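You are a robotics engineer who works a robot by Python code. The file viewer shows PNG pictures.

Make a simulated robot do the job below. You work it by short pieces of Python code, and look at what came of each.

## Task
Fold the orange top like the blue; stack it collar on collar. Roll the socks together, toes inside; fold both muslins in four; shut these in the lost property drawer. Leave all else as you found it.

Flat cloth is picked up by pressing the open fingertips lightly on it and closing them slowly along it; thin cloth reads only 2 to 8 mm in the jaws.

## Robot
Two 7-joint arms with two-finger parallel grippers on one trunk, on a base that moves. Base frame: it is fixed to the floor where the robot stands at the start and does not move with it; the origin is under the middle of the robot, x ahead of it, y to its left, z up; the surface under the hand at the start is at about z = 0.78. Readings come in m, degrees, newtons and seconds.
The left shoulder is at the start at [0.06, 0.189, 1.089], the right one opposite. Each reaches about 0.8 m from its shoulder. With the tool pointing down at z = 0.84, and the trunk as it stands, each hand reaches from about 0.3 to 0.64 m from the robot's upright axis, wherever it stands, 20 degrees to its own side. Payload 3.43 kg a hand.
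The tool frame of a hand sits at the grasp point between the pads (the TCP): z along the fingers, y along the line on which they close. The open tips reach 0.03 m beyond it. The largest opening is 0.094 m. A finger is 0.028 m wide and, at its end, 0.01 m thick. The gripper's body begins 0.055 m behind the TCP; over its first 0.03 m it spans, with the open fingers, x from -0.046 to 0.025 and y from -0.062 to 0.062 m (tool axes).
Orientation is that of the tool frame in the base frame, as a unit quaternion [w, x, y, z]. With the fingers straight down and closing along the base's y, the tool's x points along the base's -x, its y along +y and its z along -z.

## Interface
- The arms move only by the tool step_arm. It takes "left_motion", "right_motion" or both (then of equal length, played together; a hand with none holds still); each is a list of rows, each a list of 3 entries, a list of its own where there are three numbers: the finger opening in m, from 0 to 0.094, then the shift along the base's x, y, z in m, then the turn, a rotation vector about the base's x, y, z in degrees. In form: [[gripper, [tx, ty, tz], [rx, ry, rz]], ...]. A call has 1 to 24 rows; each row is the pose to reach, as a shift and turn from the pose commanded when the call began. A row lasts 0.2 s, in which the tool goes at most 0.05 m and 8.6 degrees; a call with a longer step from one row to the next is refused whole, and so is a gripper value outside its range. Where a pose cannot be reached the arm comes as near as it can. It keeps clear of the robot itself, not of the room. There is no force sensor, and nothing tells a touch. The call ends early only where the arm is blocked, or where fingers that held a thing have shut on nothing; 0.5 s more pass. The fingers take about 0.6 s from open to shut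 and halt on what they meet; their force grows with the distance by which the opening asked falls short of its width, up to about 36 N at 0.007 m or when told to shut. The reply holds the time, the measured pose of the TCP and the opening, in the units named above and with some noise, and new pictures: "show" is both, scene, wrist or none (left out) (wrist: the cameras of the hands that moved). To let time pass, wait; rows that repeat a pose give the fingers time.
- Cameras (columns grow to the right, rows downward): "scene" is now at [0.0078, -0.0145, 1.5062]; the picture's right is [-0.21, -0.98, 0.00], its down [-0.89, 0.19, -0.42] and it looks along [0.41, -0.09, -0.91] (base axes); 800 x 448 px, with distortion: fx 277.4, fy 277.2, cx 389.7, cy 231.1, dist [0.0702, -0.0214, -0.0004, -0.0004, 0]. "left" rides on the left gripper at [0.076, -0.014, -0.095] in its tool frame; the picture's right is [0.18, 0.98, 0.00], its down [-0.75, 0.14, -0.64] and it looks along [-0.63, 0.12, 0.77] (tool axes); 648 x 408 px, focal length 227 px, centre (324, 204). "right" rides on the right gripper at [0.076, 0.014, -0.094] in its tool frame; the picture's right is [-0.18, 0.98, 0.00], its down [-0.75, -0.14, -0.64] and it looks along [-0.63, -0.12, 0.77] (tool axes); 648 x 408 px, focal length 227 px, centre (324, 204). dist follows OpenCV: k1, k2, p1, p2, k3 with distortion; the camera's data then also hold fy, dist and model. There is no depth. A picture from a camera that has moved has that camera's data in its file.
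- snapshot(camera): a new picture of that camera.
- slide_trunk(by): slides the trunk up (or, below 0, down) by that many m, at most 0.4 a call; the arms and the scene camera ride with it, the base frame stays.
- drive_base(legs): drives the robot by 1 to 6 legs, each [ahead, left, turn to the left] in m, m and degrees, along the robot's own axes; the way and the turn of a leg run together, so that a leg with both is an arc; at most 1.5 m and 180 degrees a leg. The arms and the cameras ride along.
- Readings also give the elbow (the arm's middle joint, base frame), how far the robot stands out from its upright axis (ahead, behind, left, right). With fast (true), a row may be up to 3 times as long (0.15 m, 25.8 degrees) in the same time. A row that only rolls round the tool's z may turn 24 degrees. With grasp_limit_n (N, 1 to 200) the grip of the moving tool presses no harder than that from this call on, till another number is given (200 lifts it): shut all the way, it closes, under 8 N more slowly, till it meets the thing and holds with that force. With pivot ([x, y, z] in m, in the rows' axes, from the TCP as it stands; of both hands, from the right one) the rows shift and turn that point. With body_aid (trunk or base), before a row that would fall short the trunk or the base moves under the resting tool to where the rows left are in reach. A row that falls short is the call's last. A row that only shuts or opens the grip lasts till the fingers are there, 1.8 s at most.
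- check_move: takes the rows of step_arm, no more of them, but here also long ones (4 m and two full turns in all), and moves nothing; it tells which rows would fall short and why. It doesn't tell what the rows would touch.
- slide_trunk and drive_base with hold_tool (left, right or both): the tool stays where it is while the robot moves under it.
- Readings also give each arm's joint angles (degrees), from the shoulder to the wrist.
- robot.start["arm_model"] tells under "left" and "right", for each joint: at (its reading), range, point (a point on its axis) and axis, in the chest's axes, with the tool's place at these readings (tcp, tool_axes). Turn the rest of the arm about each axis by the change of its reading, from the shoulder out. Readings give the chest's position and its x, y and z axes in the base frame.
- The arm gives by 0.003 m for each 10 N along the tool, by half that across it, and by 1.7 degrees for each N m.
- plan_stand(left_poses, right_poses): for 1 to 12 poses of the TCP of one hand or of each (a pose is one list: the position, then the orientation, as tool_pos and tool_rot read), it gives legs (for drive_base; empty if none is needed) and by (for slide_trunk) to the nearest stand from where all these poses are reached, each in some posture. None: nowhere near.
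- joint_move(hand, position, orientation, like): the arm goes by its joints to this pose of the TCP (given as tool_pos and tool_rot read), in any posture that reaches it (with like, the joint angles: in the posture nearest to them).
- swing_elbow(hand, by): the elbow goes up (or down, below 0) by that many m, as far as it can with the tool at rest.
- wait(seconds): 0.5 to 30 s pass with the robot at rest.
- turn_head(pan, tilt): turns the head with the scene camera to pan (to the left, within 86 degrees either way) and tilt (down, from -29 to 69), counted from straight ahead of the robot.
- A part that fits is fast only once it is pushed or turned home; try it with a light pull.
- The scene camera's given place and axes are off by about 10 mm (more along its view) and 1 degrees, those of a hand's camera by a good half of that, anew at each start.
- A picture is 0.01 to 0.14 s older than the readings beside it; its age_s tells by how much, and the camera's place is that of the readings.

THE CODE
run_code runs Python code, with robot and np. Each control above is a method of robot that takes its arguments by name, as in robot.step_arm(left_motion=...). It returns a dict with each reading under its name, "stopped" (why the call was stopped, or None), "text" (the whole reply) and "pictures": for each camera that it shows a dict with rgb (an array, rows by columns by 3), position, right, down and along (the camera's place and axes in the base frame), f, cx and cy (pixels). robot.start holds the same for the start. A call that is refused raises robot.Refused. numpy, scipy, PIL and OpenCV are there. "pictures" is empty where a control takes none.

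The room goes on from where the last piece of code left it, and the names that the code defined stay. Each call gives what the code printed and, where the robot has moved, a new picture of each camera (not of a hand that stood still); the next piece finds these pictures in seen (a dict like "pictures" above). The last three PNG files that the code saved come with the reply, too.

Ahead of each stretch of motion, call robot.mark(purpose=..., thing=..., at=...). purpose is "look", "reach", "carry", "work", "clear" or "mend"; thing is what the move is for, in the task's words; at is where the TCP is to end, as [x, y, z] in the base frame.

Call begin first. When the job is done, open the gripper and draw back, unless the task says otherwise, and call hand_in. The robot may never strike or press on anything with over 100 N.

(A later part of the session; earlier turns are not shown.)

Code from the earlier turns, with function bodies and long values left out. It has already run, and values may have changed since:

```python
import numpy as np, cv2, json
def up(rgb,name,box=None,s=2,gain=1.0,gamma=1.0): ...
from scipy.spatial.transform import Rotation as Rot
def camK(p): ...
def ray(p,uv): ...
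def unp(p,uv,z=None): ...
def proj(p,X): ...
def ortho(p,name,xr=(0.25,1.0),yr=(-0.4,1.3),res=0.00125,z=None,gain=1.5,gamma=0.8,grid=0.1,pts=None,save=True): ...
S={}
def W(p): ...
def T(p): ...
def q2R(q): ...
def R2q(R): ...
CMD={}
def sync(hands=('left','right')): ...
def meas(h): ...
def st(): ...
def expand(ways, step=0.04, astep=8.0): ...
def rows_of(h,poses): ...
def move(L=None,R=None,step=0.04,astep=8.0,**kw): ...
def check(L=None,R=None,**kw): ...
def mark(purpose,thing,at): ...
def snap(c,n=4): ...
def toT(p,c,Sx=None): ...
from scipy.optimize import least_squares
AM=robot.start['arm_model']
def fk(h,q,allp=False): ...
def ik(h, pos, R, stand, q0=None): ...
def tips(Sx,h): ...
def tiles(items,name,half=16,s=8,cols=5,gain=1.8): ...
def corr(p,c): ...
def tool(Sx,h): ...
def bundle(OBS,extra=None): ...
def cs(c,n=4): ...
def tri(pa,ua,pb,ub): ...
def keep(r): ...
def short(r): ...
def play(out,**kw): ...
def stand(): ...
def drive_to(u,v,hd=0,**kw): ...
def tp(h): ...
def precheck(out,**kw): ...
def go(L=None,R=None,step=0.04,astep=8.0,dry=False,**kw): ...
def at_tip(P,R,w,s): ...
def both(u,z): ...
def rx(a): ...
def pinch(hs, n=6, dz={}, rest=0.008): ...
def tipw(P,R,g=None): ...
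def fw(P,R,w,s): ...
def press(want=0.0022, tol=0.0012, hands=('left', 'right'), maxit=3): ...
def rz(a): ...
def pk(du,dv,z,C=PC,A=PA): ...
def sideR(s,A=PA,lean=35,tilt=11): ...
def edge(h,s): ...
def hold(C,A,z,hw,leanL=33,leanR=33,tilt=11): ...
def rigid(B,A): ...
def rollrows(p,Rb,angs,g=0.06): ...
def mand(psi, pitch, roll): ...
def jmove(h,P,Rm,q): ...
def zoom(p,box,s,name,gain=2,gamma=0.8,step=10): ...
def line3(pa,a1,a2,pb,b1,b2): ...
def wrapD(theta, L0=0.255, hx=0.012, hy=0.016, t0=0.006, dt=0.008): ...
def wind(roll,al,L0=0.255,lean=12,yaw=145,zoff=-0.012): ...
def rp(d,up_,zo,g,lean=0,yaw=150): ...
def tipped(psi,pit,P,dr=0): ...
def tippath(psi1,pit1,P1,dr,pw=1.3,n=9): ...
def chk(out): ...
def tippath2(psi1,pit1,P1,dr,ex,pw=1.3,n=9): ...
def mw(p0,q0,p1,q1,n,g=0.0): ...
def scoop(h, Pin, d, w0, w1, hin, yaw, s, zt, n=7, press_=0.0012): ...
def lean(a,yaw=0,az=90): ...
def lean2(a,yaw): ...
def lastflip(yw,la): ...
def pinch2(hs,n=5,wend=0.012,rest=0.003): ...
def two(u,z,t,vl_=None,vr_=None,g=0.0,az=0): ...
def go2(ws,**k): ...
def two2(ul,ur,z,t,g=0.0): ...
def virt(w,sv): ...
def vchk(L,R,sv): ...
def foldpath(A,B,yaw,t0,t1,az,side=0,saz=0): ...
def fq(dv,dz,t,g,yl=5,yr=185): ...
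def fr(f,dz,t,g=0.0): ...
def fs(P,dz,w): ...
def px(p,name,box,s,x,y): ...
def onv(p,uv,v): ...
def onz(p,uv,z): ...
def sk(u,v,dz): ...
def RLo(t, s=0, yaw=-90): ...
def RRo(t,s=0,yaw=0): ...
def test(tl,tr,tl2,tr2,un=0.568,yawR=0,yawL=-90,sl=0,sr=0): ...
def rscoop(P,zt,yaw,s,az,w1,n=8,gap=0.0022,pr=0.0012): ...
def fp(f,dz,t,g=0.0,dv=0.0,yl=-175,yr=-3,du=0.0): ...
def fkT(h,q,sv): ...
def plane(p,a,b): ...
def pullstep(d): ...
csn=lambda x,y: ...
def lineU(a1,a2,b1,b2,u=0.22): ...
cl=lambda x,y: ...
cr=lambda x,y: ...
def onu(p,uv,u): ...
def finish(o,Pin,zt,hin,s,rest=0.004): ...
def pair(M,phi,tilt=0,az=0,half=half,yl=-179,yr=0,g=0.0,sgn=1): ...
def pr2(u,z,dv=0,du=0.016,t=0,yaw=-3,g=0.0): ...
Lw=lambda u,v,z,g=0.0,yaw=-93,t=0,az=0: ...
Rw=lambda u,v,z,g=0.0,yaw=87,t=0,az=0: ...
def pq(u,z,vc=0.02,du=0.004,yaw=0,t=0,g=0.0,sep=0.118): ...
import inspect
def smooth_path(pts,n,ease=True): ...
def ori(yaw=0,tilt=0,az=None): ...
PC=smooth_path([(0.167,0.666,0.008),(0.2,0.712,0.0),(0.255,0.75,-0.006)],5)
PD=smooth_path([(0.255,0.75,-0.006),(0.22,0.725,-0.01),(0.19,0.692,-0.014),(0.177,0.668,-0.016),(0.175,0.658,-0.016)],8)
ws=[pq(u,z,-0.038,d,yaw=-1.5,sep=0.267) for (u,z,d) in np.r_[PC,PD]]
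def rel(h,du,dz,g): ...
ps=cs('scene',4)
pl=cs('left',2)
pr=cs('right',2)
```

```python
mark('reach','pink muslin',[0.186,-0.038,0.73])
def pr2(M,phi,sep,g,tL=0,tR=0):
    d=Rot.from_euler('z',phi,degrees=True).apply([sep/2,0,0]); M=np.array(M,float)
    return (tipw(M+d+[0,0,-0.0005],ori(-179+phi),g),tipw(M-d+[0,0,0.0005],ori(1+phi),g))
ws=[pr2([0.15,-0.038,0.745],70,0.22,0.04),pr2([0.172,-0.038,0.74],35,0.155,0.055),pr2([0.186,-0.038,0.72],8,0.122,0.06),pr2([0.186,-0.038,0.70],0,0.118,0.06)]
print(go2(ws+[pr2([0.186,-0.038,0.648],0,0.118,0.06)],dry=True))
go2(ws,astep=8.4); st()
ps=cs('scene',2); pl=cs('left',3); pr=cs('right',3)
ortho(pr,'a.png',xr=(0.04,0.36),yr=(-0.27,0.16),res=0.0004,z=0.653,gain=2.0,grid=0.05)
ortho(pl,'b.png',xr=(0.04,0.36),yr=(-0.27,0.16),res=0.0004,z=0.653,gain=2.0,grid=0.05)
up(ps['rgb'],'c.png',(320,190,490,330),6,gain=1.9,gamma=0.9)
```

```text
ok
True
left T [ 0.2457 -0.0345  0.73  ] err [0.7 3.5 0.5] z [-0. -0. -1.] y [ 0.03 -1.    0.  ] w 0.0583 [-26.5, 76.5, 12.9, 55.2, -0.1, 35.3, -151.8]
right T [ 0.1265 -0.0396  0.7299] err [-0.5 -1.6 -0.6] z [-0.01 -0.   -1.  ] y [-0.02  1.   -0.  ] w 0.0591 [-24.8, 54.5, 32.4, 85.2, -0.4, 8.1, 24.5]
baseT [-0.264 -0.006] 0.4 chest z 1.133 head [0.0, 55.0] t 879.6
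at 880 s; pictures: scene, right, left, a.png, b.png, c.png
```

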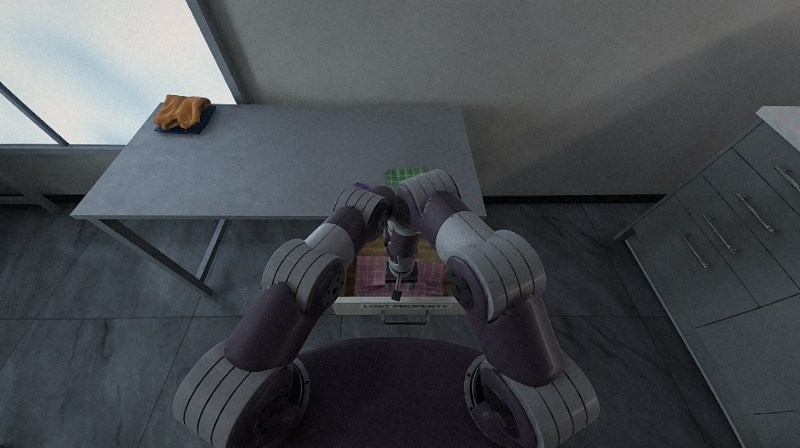

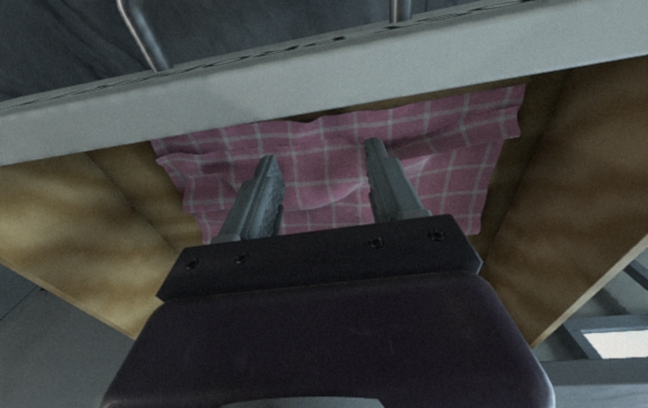

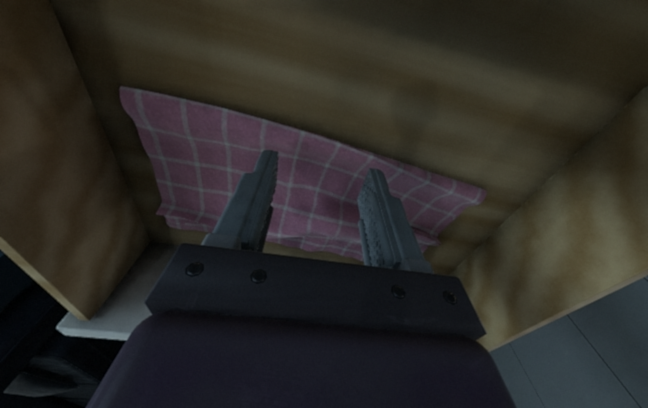

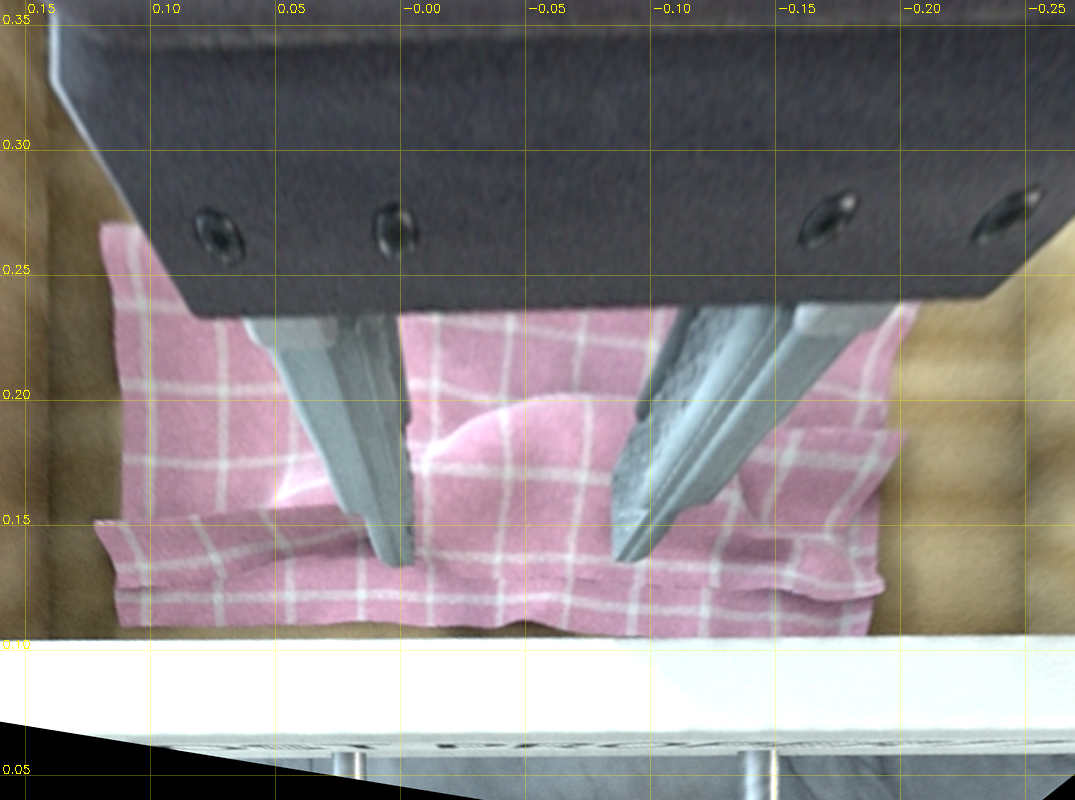

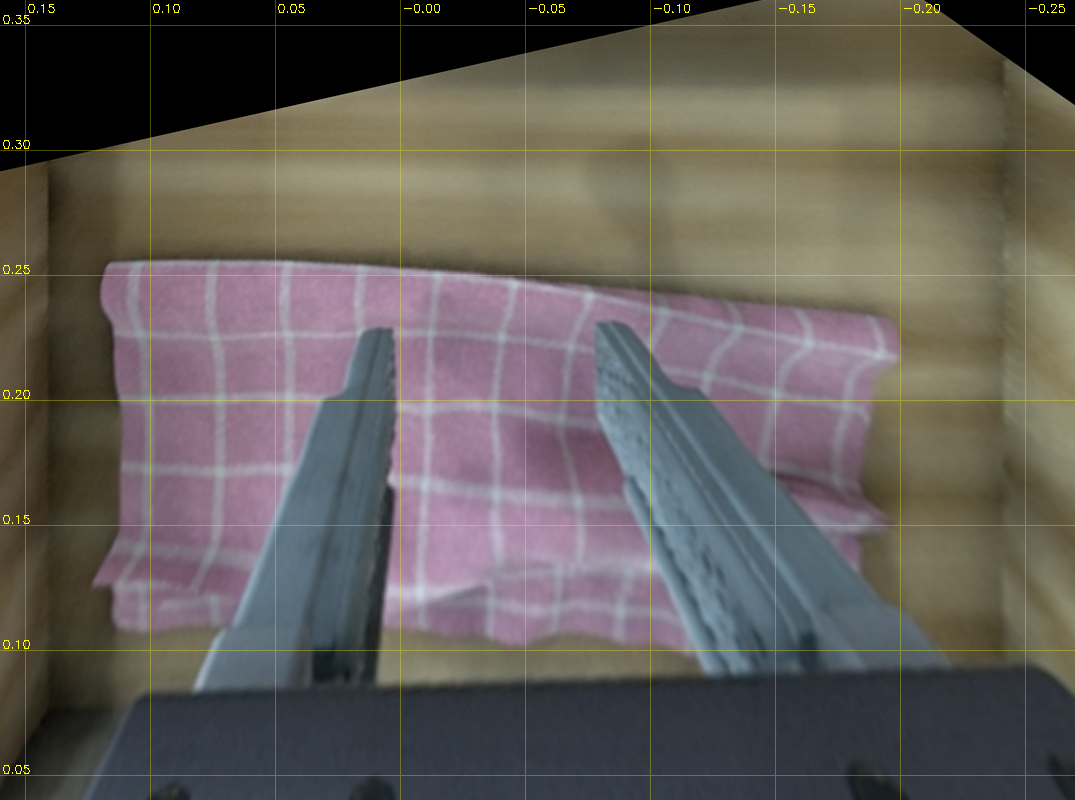

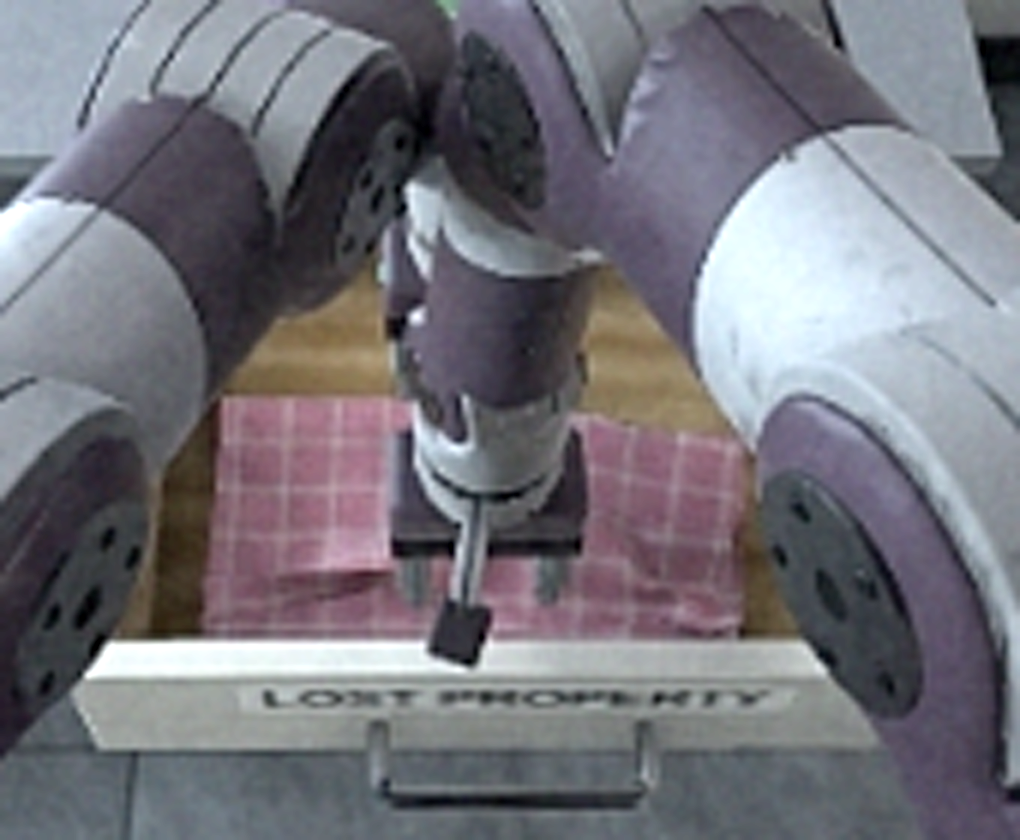

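```python
r=keep(robot.snapshot(camera='scene')); st()
for k in S:
    if 'elbow' in k: print(k,np.round(T(S[k]),3))
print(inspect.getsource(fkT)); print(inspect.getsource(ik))
up(r['pictures']['scene']['rgb'],'a.png',(320,150,480,270),7,gain=1.9,gamma=0.9)
```

```text
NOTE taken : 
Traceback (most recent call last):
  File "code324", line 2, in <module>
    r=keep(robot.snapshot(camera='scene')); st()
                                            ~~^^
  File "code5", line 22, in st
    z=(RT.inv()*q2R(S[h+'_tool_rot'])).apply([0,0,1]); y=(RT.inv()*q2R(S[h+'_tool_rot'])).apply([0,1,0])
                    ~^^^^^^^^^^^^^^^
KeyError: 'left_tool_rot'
at 880 s; pictures: none, as the robot has not moved
```

```python
r=keep(robot.wait(seconds=0.5)); st()
for k in S:
    if 'elbow' in k: print(k,np.round(T(S[k]),3))
ps=cs('scene',4)
up(ps['rgb'],'a.png',(320,150,480,270),7,gain=1.9,gamma=0.9)
```

```text
left T [ 0.2457 -0.0345  0.73  ] err [0.7 3.5 0.5] z [ 0.  0. -1.] y [ 0.03 -1.    0.  ] w 0.0583 [-26.5, 76.5, 12.9, 55.3, -0.1, 35.2, -151.7]
right T [ 0.1266 -0.0395  0.73  ] err [-0.4 -1.5 -0.5] z [-0.01 -0.   -1.  ] y [-0.02  1.   -0.  ] w 0.0591 [-24.8, 54.5, 32.4, 85.2, -0.2, 8.1, 24.2]
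baseT [-0.264 -0.006] 0.4 chest z 1.133 head [0.0, 55.0] t 880.1
left_elbow [0.078 0.048 1.137]
right_elbow [ 0.061 -0.069  1.199]
at 880 s; pictures: scene, a.png
```

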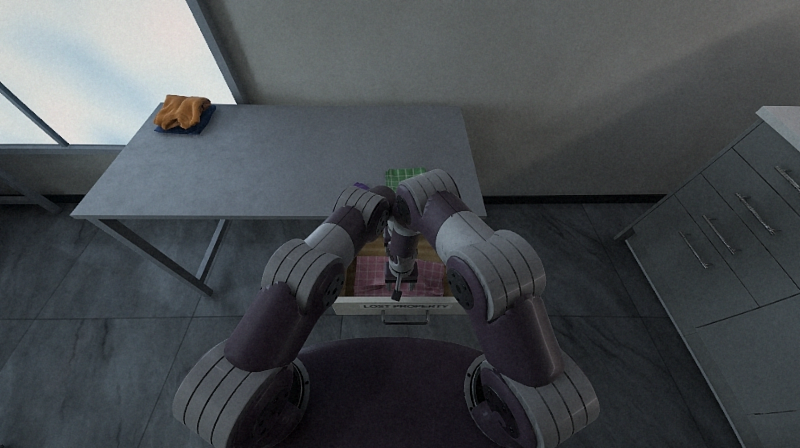

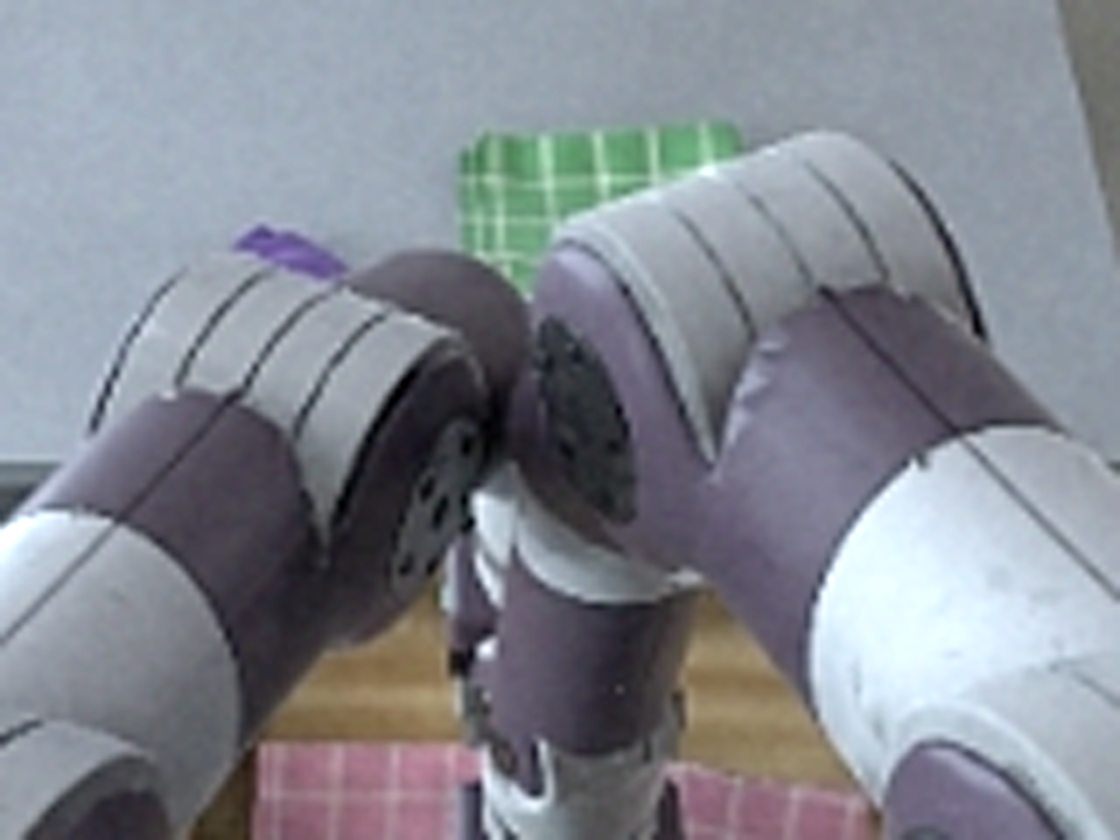

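```python
sv=stand()
def swivel(h,pos,Rm,sv,q0,dv):
    lo,hi=np.array(AM[h]['range']).T
    q0=np.array(q0,float); e0=fkT(h,q0,sv)[2][3]
    def f(q):
        a,b,P=fkT(h,q,sv); return np.r_[(a-pos)*1000,np.degrees(cv2.Rodrigues(b@Rm.as_matrix().T)[0].ravel())*3,(P[3][1]-e0[1]-dv)*500,(q-q0)*0.002]
    s=least_squares(f,np.clip(q0,lo+.1,hi-.1),bounds=(lo,hi)); a,b,P=fkT(h,s.x,sv)
    return s.x,P[3],np.abs(f(s.x)[:7]).max()
for h,sg in(('left',1),('right',-1)):
    q0=S[h+'_joint angles']; a,b,P=fkT(h,q0,sv); print(h,np.round(a,3),[np.round(p,3).tolist() for p in P]); print(AM[h]['range'])
    for dv in(-0.02,0,0.02,0.04,0.06,0.09):
        q,e,err=swivel(h,a,Rot.from_matrix(b),sv,q0,sg*dv); print(dv,q.round(1),e.round(3),round(err,2))
```

```text
left [ 0.246 -0.035  0.732] [[-0.202, 0.184, 1.034], [-0.202, 0.184, 1.133], [-0.063, 0.116, 1.171], [0.08, 0.046, 1.138], [0.15, 0.011, 1.087], [0.246, -0.035, 0.937], [0.246, -0.035, 0.867]]
[[-129.0, 129.0], [-18.0, 155.0], [-26.0, 95.0], [2.0, 147.0], [-164.0, 164.0], [-115.0, 55.0], [-172.0, 172.0]]
-0.02 [ -27.1   88.1  -12.3   71.    -1.6   33.1 -149.9] [0.085 0.04  1.145] 6.93
0 [-2.650e+01  7.650e+01  1.290e+01  5.530e+01 -1.000e-01  3.520e+01
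 -1.517e+02] [0.08  0.046 1.138] 0.0
0.02 [-2.650e+01  6.830e+01  5.150e+01  1.000e+01 -1.000e-01  5.010e+01
 -1.517e+02] [0.039 0.066 1.084] 0.0
0.04 [ -26.    68.9   56.     2.     0.7   52.6 -152.7] [0.031 0.072 1.072] 6.98
0.06 [ -25.5   67.8   57.5    2.     1.8   51.8 -153.9] [0.03  0.075 1.074] 15.44
0.09 [ -24.6   66.4   59.5    2.     3.3   50.6 -155.7] [0.029 0.08  1.076] 28.16
right [ 0.127 -0.04   0.732] [[-0.199, -0.194, 1.034], [-0.199, -0.194, 1.133], [-0.083, -0.139, 1.226], [0.063, -0.071, 1.2], [0.105, -0.051, 1.119], [0.128, -0.04, 0.937], [0.128, -0.04, 0.867]]
[[-129.0, 129.0], [-18.0, 155.0], [-26.0, 95.0], [2.0, 147.0], [-164.0, 164.0], [-115.0, 55.0], [-172.0, 172.0]]
-0.02 [-25.3  77.2 -12.3 112.3 -11.1   3.1  35.6] [ 0.083 -0.058  1.205] 3.62
0 [-24.8  54.5  32.4  85.2  -0.2   8.1  24.2] [ 0.063 -0.071  1.2  ] 0.0
0.02 [-24.8  38.5  66.9  56.2  -0.1  18.6  24.1] [ 0.02  -0.091  1.182] 0.0
0.04 [-24.8  31.1  92.2  26.7  -0.1  30.2  24.1] [-0.022 -0.11   1.154] 0.0
0.06 [-24.1  30.8  95.   22.7   1.3  31.7  22.2] [-0.027 -0.115  1.149] 7.67
0.09 [-22.9  30.6  95.   23.    3.7  31.6  18.9] [-0.025 -0.119  1.15 ] 20.8
at 880 s; pictures: none, as the robot has not moved
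```

```python
mark('reach','pink muslin',[0.127,-0.039,0.73])
keep(robot.swing_elbow(hand='right',by=-0.028)); st()
for k in S:
    if 'elbow' in k: print(k,np.round(T(S[k]),3))
ps=cs('scene',2)
up(ps['rgb'],'a.png',(320,150,480,270),7,gain=1.9,gamma=0.9)
```

```text
left T [ 0.2457 -0.0345  0.7301] err [0.7 3.5 0.6] z [ 0.  0. -1.] y [ 0.03 -1.    0.  ] w 0.0583 [-26.5, 76.5, 12.9, 55.3, -0.1, 35.2, -151.7]
right T [ 0.1266 -0.0394  0.73  ] err [-0.4 -1.4 -0.5] z [-0.01 -0.   -1.  ] y [-0.02  1.   -0.  ] w 0.0591 [-24.8, 54.5, 32.4, 85.2, -0.2, 8.1, 24.2]
baseT [-0.264 -0.006] 0.4 chest z 1.133 head [0.0, 55.0] t 881.2
left_elbow [0.078 0.048 1.137]
right_elbow [ 0.061 -0.069  1.199]
at 881 s; pictures: scene, a.png
```

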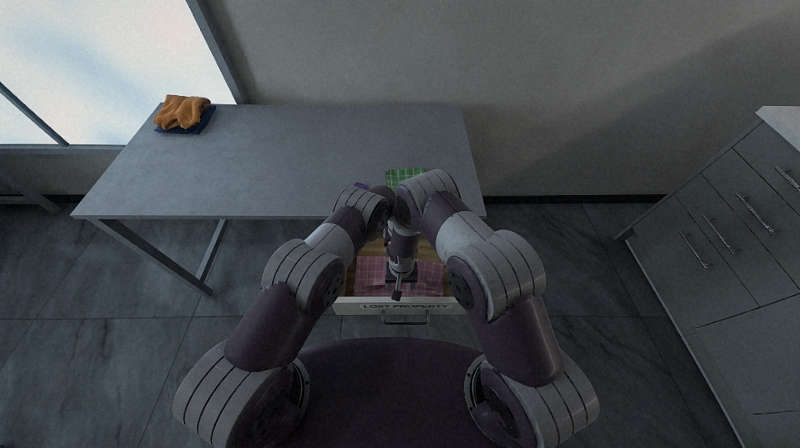

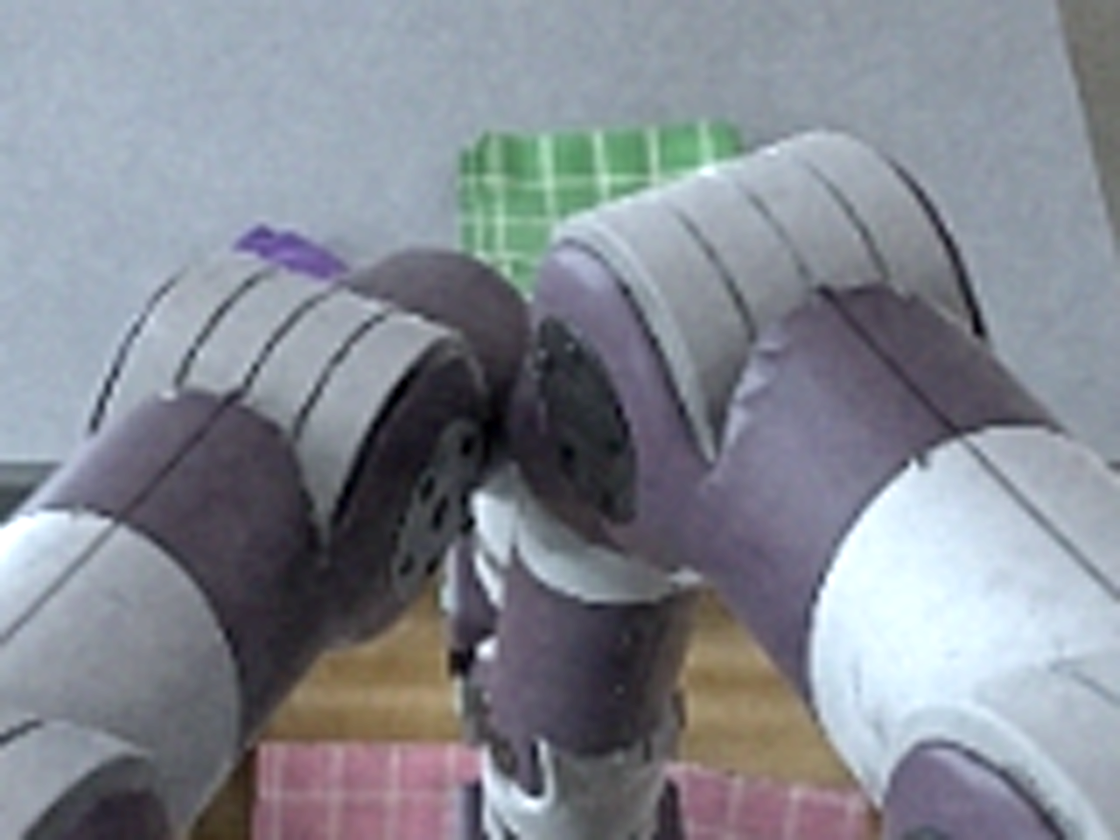

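```python
go(L=[(CMD['left'][0]+[0,0.015,0],)],R=[(CMD['right'][0]+[0,-0.008,0],)],step=0.015); st()
r=keep(robot.swing_elbow(hand='right',by=-0.028)); print(r['text'][:400]); st()
for k in S:
    if 'elbow' in k: print(k,np.round(T(S[k]),3))
```

```text
left T [ 0.2446 -0.0219  0.73  ] err [-0.4  1.1  0.5] z [ 0. -0. -1.] y [ 0.03 -1.    0.  ] w 0.0583 [-25.2, 74.9, 14.2, 57.2, 0.0, 33.5, -153.3]
right T [ 0.1271 -0.0458  0.7303] err [ 0.1  0.2 -0.2] z [-0. -0. -1.] y [-0.02  1.   -0.  ] w 0.0591 [-23.8, 54.2, 32.8, 85.7, 0.0, 7.5, 22.9]
baseT [-0.264 -0.006] 0.4 chest z 1.133 head [0.0, 55.0] t 881.8
time_s: 882.9
left_tool_pos: [0.242, -0.0421, 0.7301]
left_tool_rot: [0.0, 1.0, -0.026, 0.0]
left_width: 0.0583
left_joint angles: [-25.2, 75.0, 14.1, 57.1, -0.1, 33.7, -153.2]
left_elbow: [0.0839, 0.047, 1.1421]
right_tool_pos: [0.1228, -0.056, 0.7294]
right_tool_rot: [-0.002, 0.031, 1.0, 0.0]
right_width: 0.0591
right_joint angles: [-23.9, 54.3, 32.8, 85.6, -0.2, 7.4, 23.2]
right_elbow: [0.056, 
left T [ 0.2446 -0.0221  0.7301] err [-0.4  0.9  0.6] z [ 0.  0. -1.] y [ 0.03 -1.    0.  ] w 0.0583 [-25.2, 75.0, 14.1, 57.1, -0.1, 33.7, -153.2]
right T [ 0.127  -0.0457  0.7294] err [-0.   0.3 -1.1] z [-0. -0. -1.] y [-0.02  1.   -0.  ] w 0.0591 [-23.9, 54.3, 32.8, 85.6, -0.2, 7.4, 23.2]
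baseT [-0.264 -0.006] 0.4 chest z 1.133 head [0.0, 55.0] t 882.9
left_elbow [0.08  0.054 1.142]
right_elbow [ 0.062 -0.074  1.199]
at 883 s; pictures: scene, right, left
```

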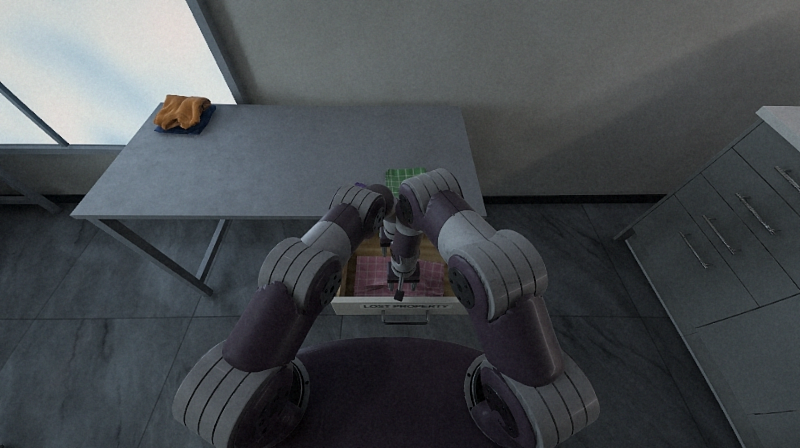

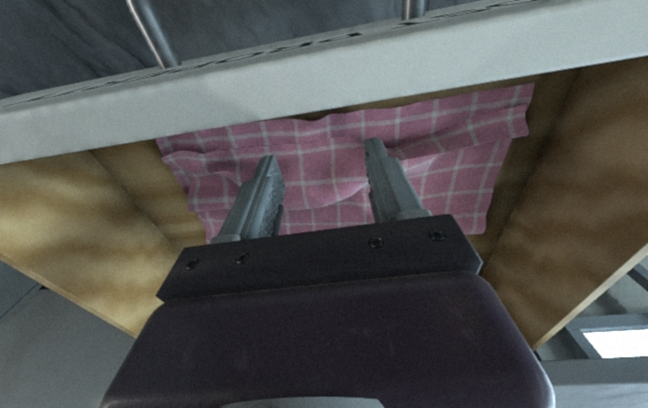

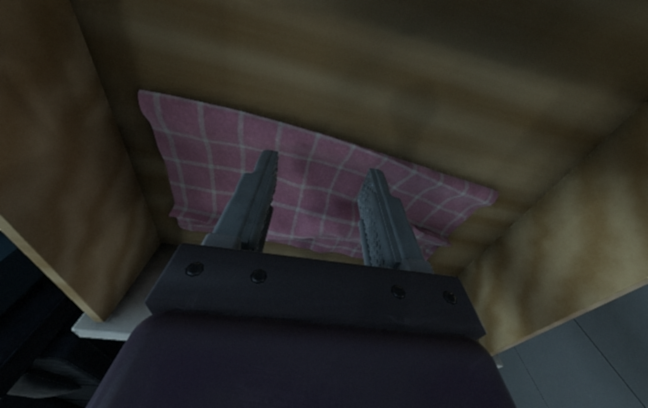

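```python
def segd(a,b,c,d,n=15):
    t=np.linspace(0,1,n)[:,None]; P=a+(b-a)*t; Q=c+(d-c)*t
    return np.linalg.norm(P[:,None]-Q[None],axis=2).min()
def armgap(wl,wr,sv,ql=None,qr=None):
    q1,e1,_=ik('left',wl[0],wl[1],sv,ql); q2,e2,_=ik('right',wr[0],wr[1],sv,qr)
    PL=fkT('left',q1,sv)[2]; PR=fkT('right',q2,sv)[2]
    g=min(segd(PL[i],PL[i+1],PR[j],PR[j+1]) for i in(2,3,4) for j in(2,3,4))
    return round(g,3),q1.round(0),q2.round(0),round(e1,1),round(e2,1)
sv=stand()
print('touch',armgap(tipw([0.2457,-0.0345,0.70],ori(-179)),tipw([0.1266,-0.0395,0.70],ori(1)),sv))
for s2 in [(-0.264,0.0,0),(-0.264,0.12,0),(-0.24,0.15,-10),(-0.23,0.16,-20),(-0.21,0.2,-30),(-0.2,0.25,-35)]:
    s3=np.r_[s2,sv[3]]
    print(s2)
    for M in ([0.187,-0.041,0.648],[0.187,0.175,0.90],[0.187,-0.04,0.80]):
        w=pr2(M,0,0.118,0); print('   ',M,armgap(w[0],w[1],s3))
```

```text
touch (np.float64(0.073), array([ -26.,   77.,   13.,   55.,    0.,   35., -153.]), array([-25.,  55.,  33.,  85.,   0.,   8.,  24.]), np.float64(0.0), np.float64(0.0))
(-0.264, 0.0, 0)
    [0.187, -0.041, 0.648] (np.float64(0.066), array([ -27.,   90.,    9.,   43.,    0.,   38., -152.]), array([-24.,  64.,  33.,  76.,   0.,   6.,  23.]), np.float64(0.0), np.float64(0.0))
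    [0.187, 0.175, 0.9] (np.float64(0.091), array([  -3.,   53.,  -12.,  103.,   -5.,   37., -170.]), array([-48.,  50.,   6.,  79.,   0.,  46.,  47.]), np.float64(2.0), np.float64(0.0))
    [0.187, -0.04, 0.8] (np.float64(0.079), array([ -27.,   61.,   13.,   66.,    0.,   40., -152.]), array([-24.,  40.,  26., 100.,   0.,  14.,  23.]), np.float64(0.0), np.float64(0.0))
(-0.264, 0.12, 0)
    [0.187, -0.041, 0.648] (np.float64(0.073), array([ -38.,  114.,  -12.,   21.,    0.,   53., -141.]), array([ -5.,  63.,  33.,  84., -10.,  -0.,  14.]), np.float64(12.3), np.float64(0.0))
    [0.187, 0.175, 0.9] (np.float64(0.088), array([ -17.,   45.,    9.,   85.,    0.,   42., -162.]), array([-37.,  31.,  21.,  94.,   0.,  34.,  35.]), np.float64(0.0), np.float64(0.0))
    [0.187, -0.04, 0.8] (np.float64(0.08), array([ -38.,   85.,  -12.,   53.,    0.,   53., -141.]), array([ -5.,  33.,  34., 102.,   0.,  10.,   4.]), np.float64(2.0), np.float64(0.0))
(-0.24, 0.15, -10)
    [0.187, -0.041, 0.648] (np.float64(0.082), array([ -33.,  107.,   -5.,   25.,    0.,   53., -136.]), array([-11.,  63.,  34.,  81.,   1.,   2.,  -1.]), np.float64(0.0), np.float64(0.0))
    [0.187, 0.175, 0.9] (np.float64(0.101), array([ -11.,   41.,    5.,  101.,    0.,   33., -158.]), array([-43.,  30.,  22.,  94.,   0.,  34.,  32.]), np.float64(0.0), np.float64(0.0))
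    [0.187, -0.04, 0.8] (np.float64(0.09), array([ -33.,   69.,   10.,   54.,    0.,   48., -136.]), array([-11.,  39.,  26., 106.,   0.,  10.,   0.]), np.float64(0.0), np.float64(0.0))
(-0.23, 0.16, -20)
    [0.187, -0.041, 0.648] (np.float64(0.093), array([ -25.,   89.,    9.,   44.,    0.,   37., -134.]), array([-20.,  64.,  33.,  76.,   0.,   7.,  -2.]), np.float64(0.0), np.float64(0.0))
    [0.187, 0.175, 0.9] (np.float64(0.105), array([  -2.,   31.,   15.,  106.,   -0.,   29., -157.]), array([-51.,  33.,  21.,  90.,   0.,  36.,  29.]), np.float64(0.0), np.float64(0.0))
    [0.187, -0.04, 0.8] (np.float64(0.101), array([ -25.,   61.,   13.,   66.,    0.,   40., -134.]), array([-20.,  39.,  27.,  99.,   0.,  15.,  -1.]), np.float64(0.0), np.float64(0.0))
(-0.21, 0.2, -30)
    [0.187, -0.041, 0.648] (np.float64(0.105), array([ -21.,   85.,   13.,   51.,    0.,   32., -128.]), array([-23.,  67.,  29.,  74.,   0.,  10.,  -8.]), np.float64(0.0), np.float64(0.0))
    [0.187, 0.175, 0.9] (np.float64(0.108), array([   3.,   19.,   29.,  105.,   -0.,   26., -152.]), array([-54.,  32.,  20.,  93.,   0.,  35.,  23.]), np.float64(0.0), np.float64(0.0))
    [0.187, -0.04, 0.8] (np.float64(0.109), array([ -21.,   59.,   12.,   74.,    0.,   35., -129.]), array([-23.,  41.,  27.,  94.,   0.,  18.,  -8.]), np.float64(0.0), np.float64(0.0))
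(-0.2, 0.25, -35)
    [0.187, -0.041, 0.648] (np.float64(0.108), array([ -20.,   89.,    9.,   45.,    0.,   36., -124.]), array([-20.,  71.,  23.,  74.,   0.,  12., -16.]), np.float64(0.0), np.float64(0.0))
    [0.187, 0.175, 0.9] (np.float64(0.11), array([   1.,   20.,   28.,  106.,   -0.,   26., -145.]), array([-52.,  31.,  20.,  97.,   0.,  33.,  16.]), np.float64(0.0), np.float64(0.0))
    [0.187, -0.04, 0.8] (np.float64(0.11), array([ -20.,   60.,   15.,   66.,    0.,   40., -124.]), array([-21.,  42.,  27.,  90.,   0.,  21., -16.]), np.float64(0.0), np.float64(0.0))
at 883 s; pictures: none, as the robot has not moved
```

```python
mark('reach','pink muslin',[0.187,-0.04,0.70])
gl,gr=CMD['left'][2],CMD['right'][2]
drive_to(-0.222,0.18,-24,hold_tool='both'); st()
ps=cs('scene',2); pl=cs('left',3); pr=cs('right',3)
ortho(pr,'a.png',xr=(0.04,0.36),yr=(-0.27,0.16),res=0.0004,z=0.653,gain=2.0,grid=0.05)
ortho(pl,'b.png',xr=(0.04,0.36),yr=(-0.27,0.16),res=0.0004,z=0.653,gain=2.0,grid=0.05)
```

```text
left T [ 0.2455 -0.0217  0.7305] err [0. 0. 0.] z [-0. -0. -1.] y [ 0.03 -1.    0.  ] w 0.0583 [-24.8, 66.2, 21.1, 68.6, 0.1, 24.0, -129.7]
right T [ 0.1278 -0.0458  0.7293] err [0. 0. 0.] z [-0.  0. -1.] y [-0.01  1.    0.  ] w 0.0591 [-21.1, 51.0, 37.1, 89.1, 2.6, 2.9, -6.5]
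baseT [-0.181  0.172] -24.2 chest z 1.1328 head [0.0, 55.0] t 887.4
at 887 s; pictures: scene, a.png, b.png
```

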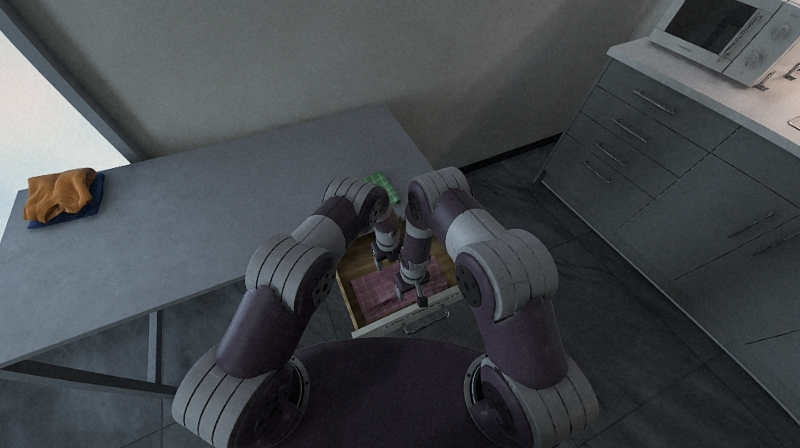

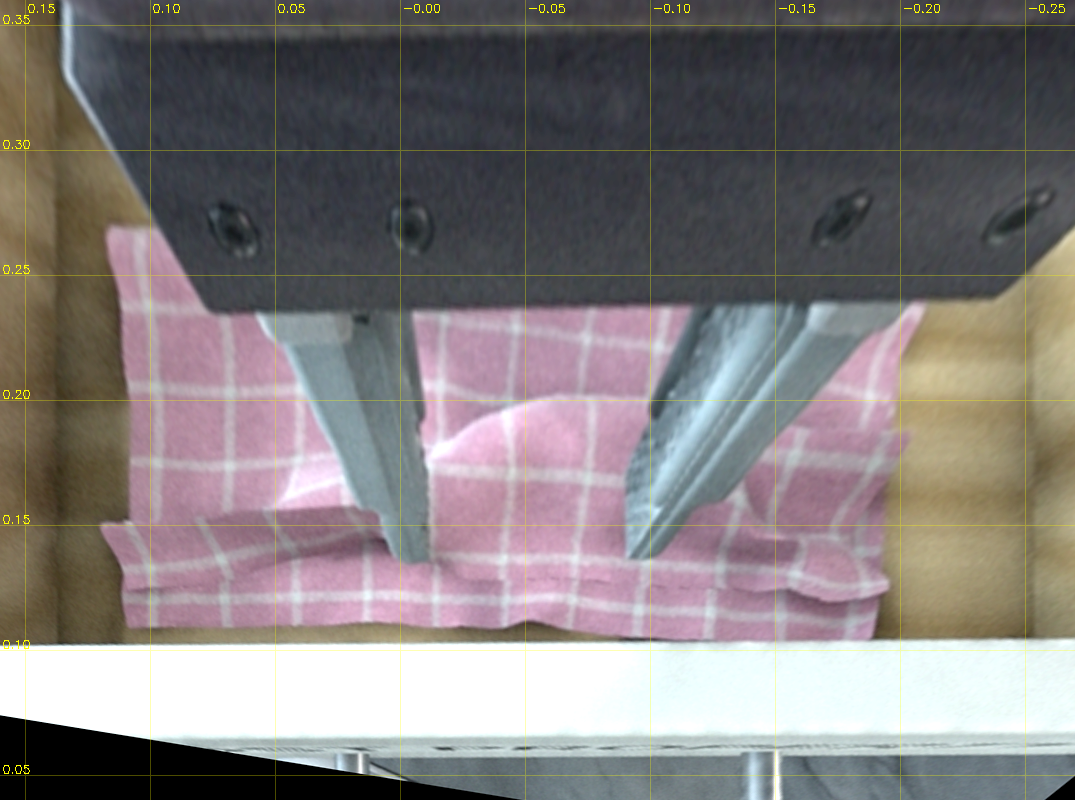

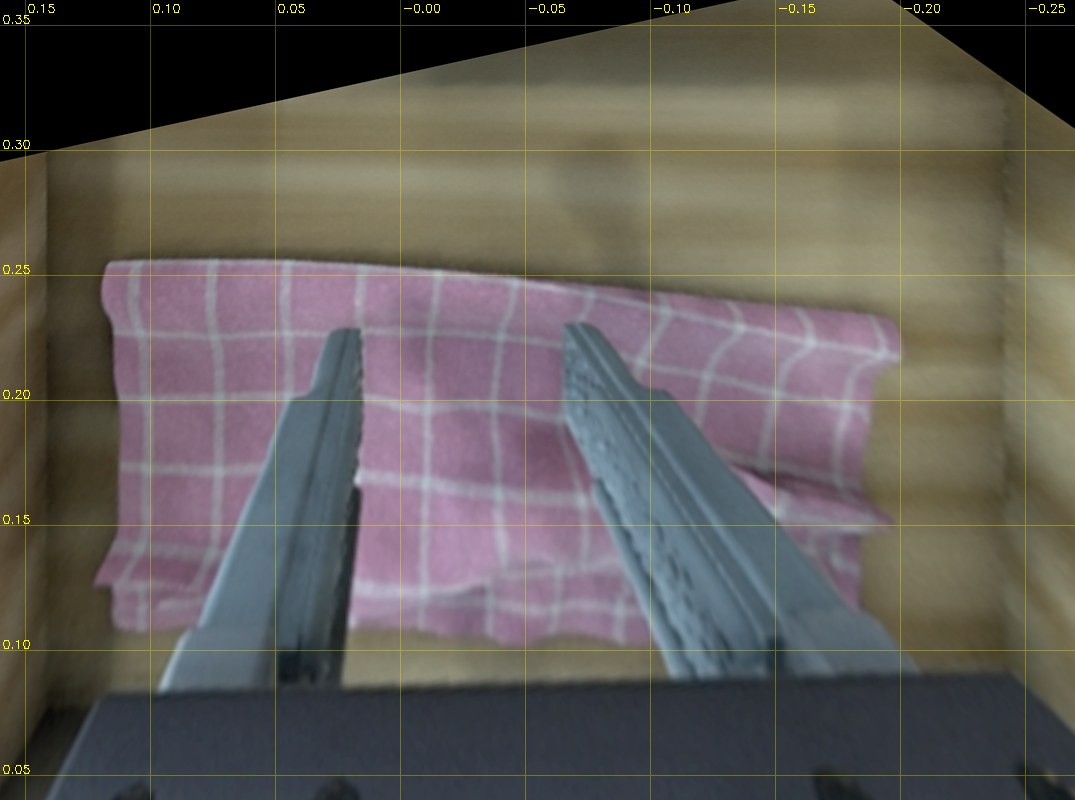

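```python
mark('reach','pink muslin',[0.186,-0.042,0.68])
def two(zl,zr,g): return (tipw([0.2445,-0.043,zl],ori(-180),g),tipw([0.127,-0.042,zr],ori(0),g))
go2([two(0.68,0.681,0.062),two(0.66,0.661,0.062)],step=0.02); st()
go2([two(0.6485,0.650,0.062)],step=0.006)
press(0.0028); st()
pl=cs('left',2); pr=cs('right',2)
up(pl['rgb'],'b.png',(120,20,520,280),3,gain=2.0)
up(pr['rgb'],'c.png',(120,20,520,280),3,gain=1.7)
```

```text
left T [ 0.2442 -0.0423  0.6902] err [-0.3  0.7  0.2] z [-0. -0. -1.] y [ 0. -1.  0.] w 0.0624 [-26.6, 76.8, 17.8, 58.7, 0.1, 26.8, -129.2]
right T [ 0.1261 -0.0413  0.6914] err [-0.9  0.7  0.4] z [ 0.  0. -1.] y [-0.  1.  0.] w 0.0621 [-21.9, 58.4, 36.8, 84.0, 3.1, 0.6, -5.5]
baseT [-0.181  0.172] -24.2 chest z 1.1328 head [0.0, 55.0] t 888.5
press {'left': (np.float64(0.6787), np.float64(2.2)), 'right': (np.float64(0.6826), np.float64(2.6))}
left T [ 0.2441 -0.0429  0.6787] err [-0.4  0.1  2.2] z [-0. -0. -1.] y [ 0. -1.  0.] w 0.0624 [-26.6, 78.6, 17.3, 57.1, 0.2, 27.0, -129.2]
right T [ 0.1274 -0.0419  0.6826] err [0.4 0.1 2.6] z [ 0.01  0.   -1.  ] y [-0.  1.  0.] w 0.0621 [-21.8, 58.3, 39.1, 81.2, 0.3, 1.0, -2.8]
baseT [-0.181  0.172] -24.2 chest z 1.1292 head [0.0, 55.0] t 889.9
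at 890 s; pictures: scene, right, left, b.png, c.png
```

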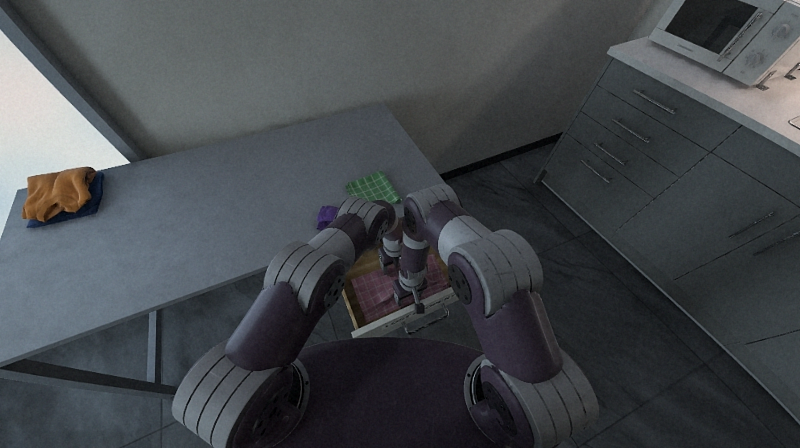

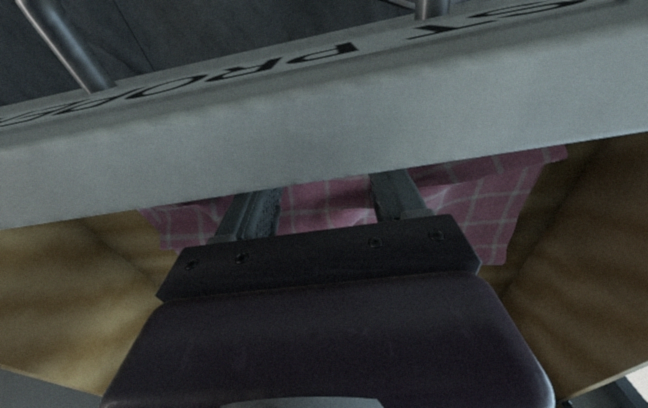

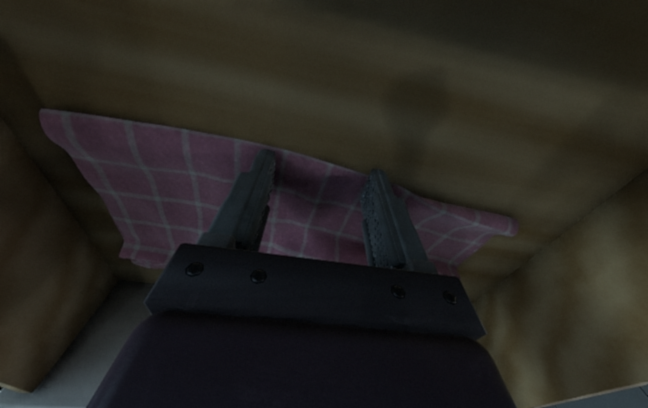

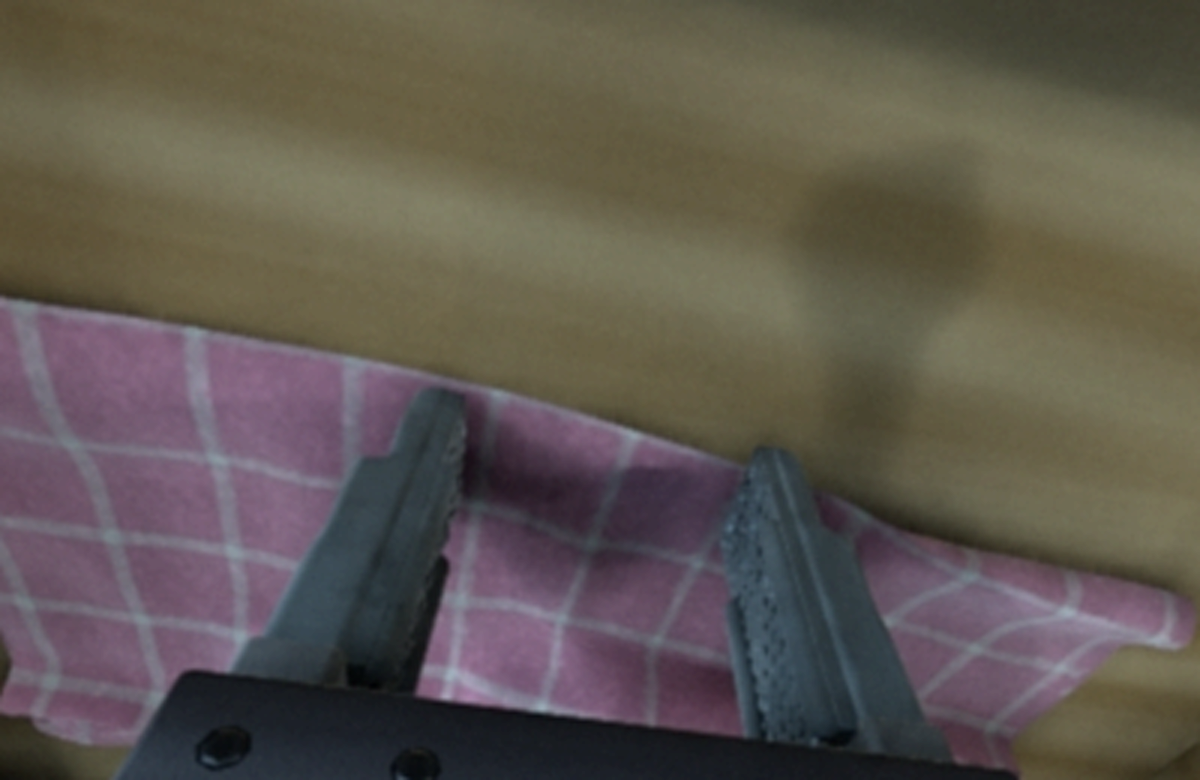

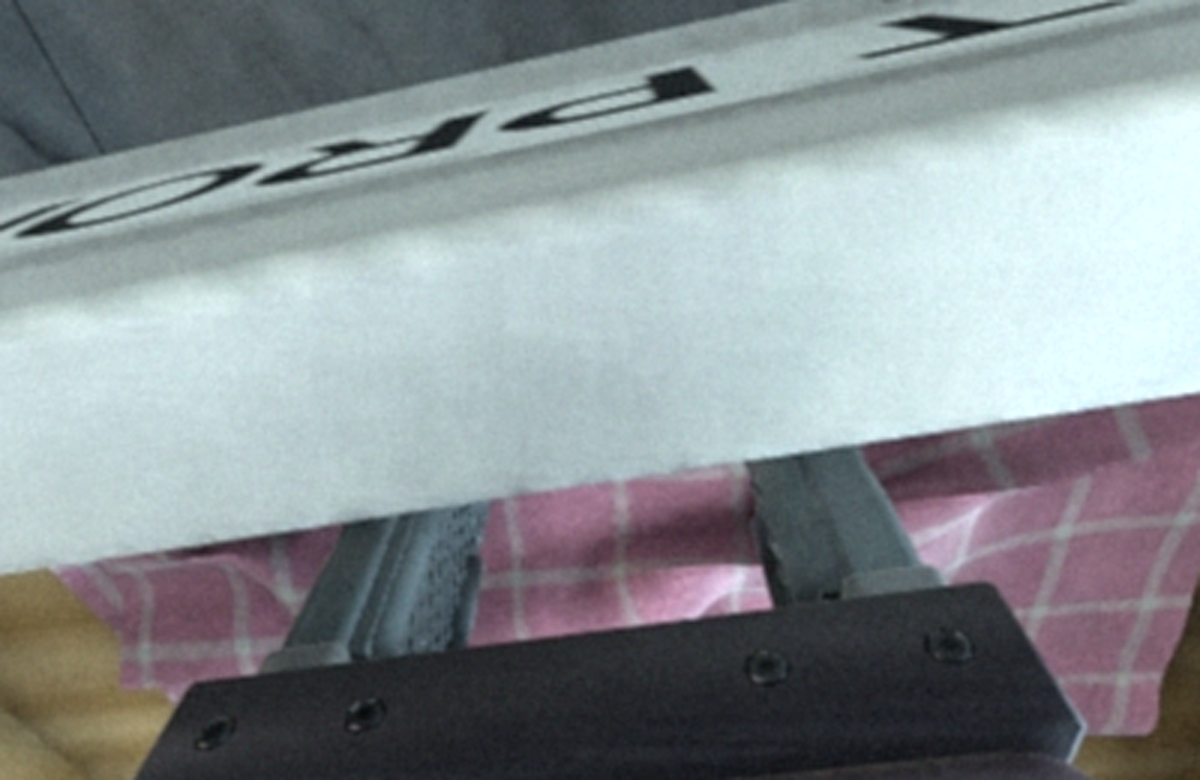

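```python
pinch2({'left':0,'right':0},n=8); st()
ps=cs('scene',1); pl=cs('left',2); pr=cs('right',2)
up(pl['rgb'],'b.png',(120,60,520,280),3,gain=2.0)
up(pr['rgb'],'c.png',(120,60,520,280),3,gain=1.7)
```

```text
left T [ 0.2441 -0.0427  0.6788] err [-0.4  0.3  2.3] z [ 0. -0. -1.] y [ 0. -1.  0.] w 0.0027 [-26.5, 78.4, 17.5, 57.3, 0.4, 26.5, -129.6]
right T [ 0.1279 -0.0418  0.6827] err [0.9 0.2 2.7] z [ 0.  0. -1.] y [-0.  1.  0.] w 0.0038 [-21.9, 58.3, 39.2, 80.7, -2.3, 1.6, -0.1]
baseT [-0.181  0.172] -24.2 chest z 1.1291 head [0.0, 55.0] t 898.1
at 898 s; pictures: scene, right, left, b.png, c.png
```

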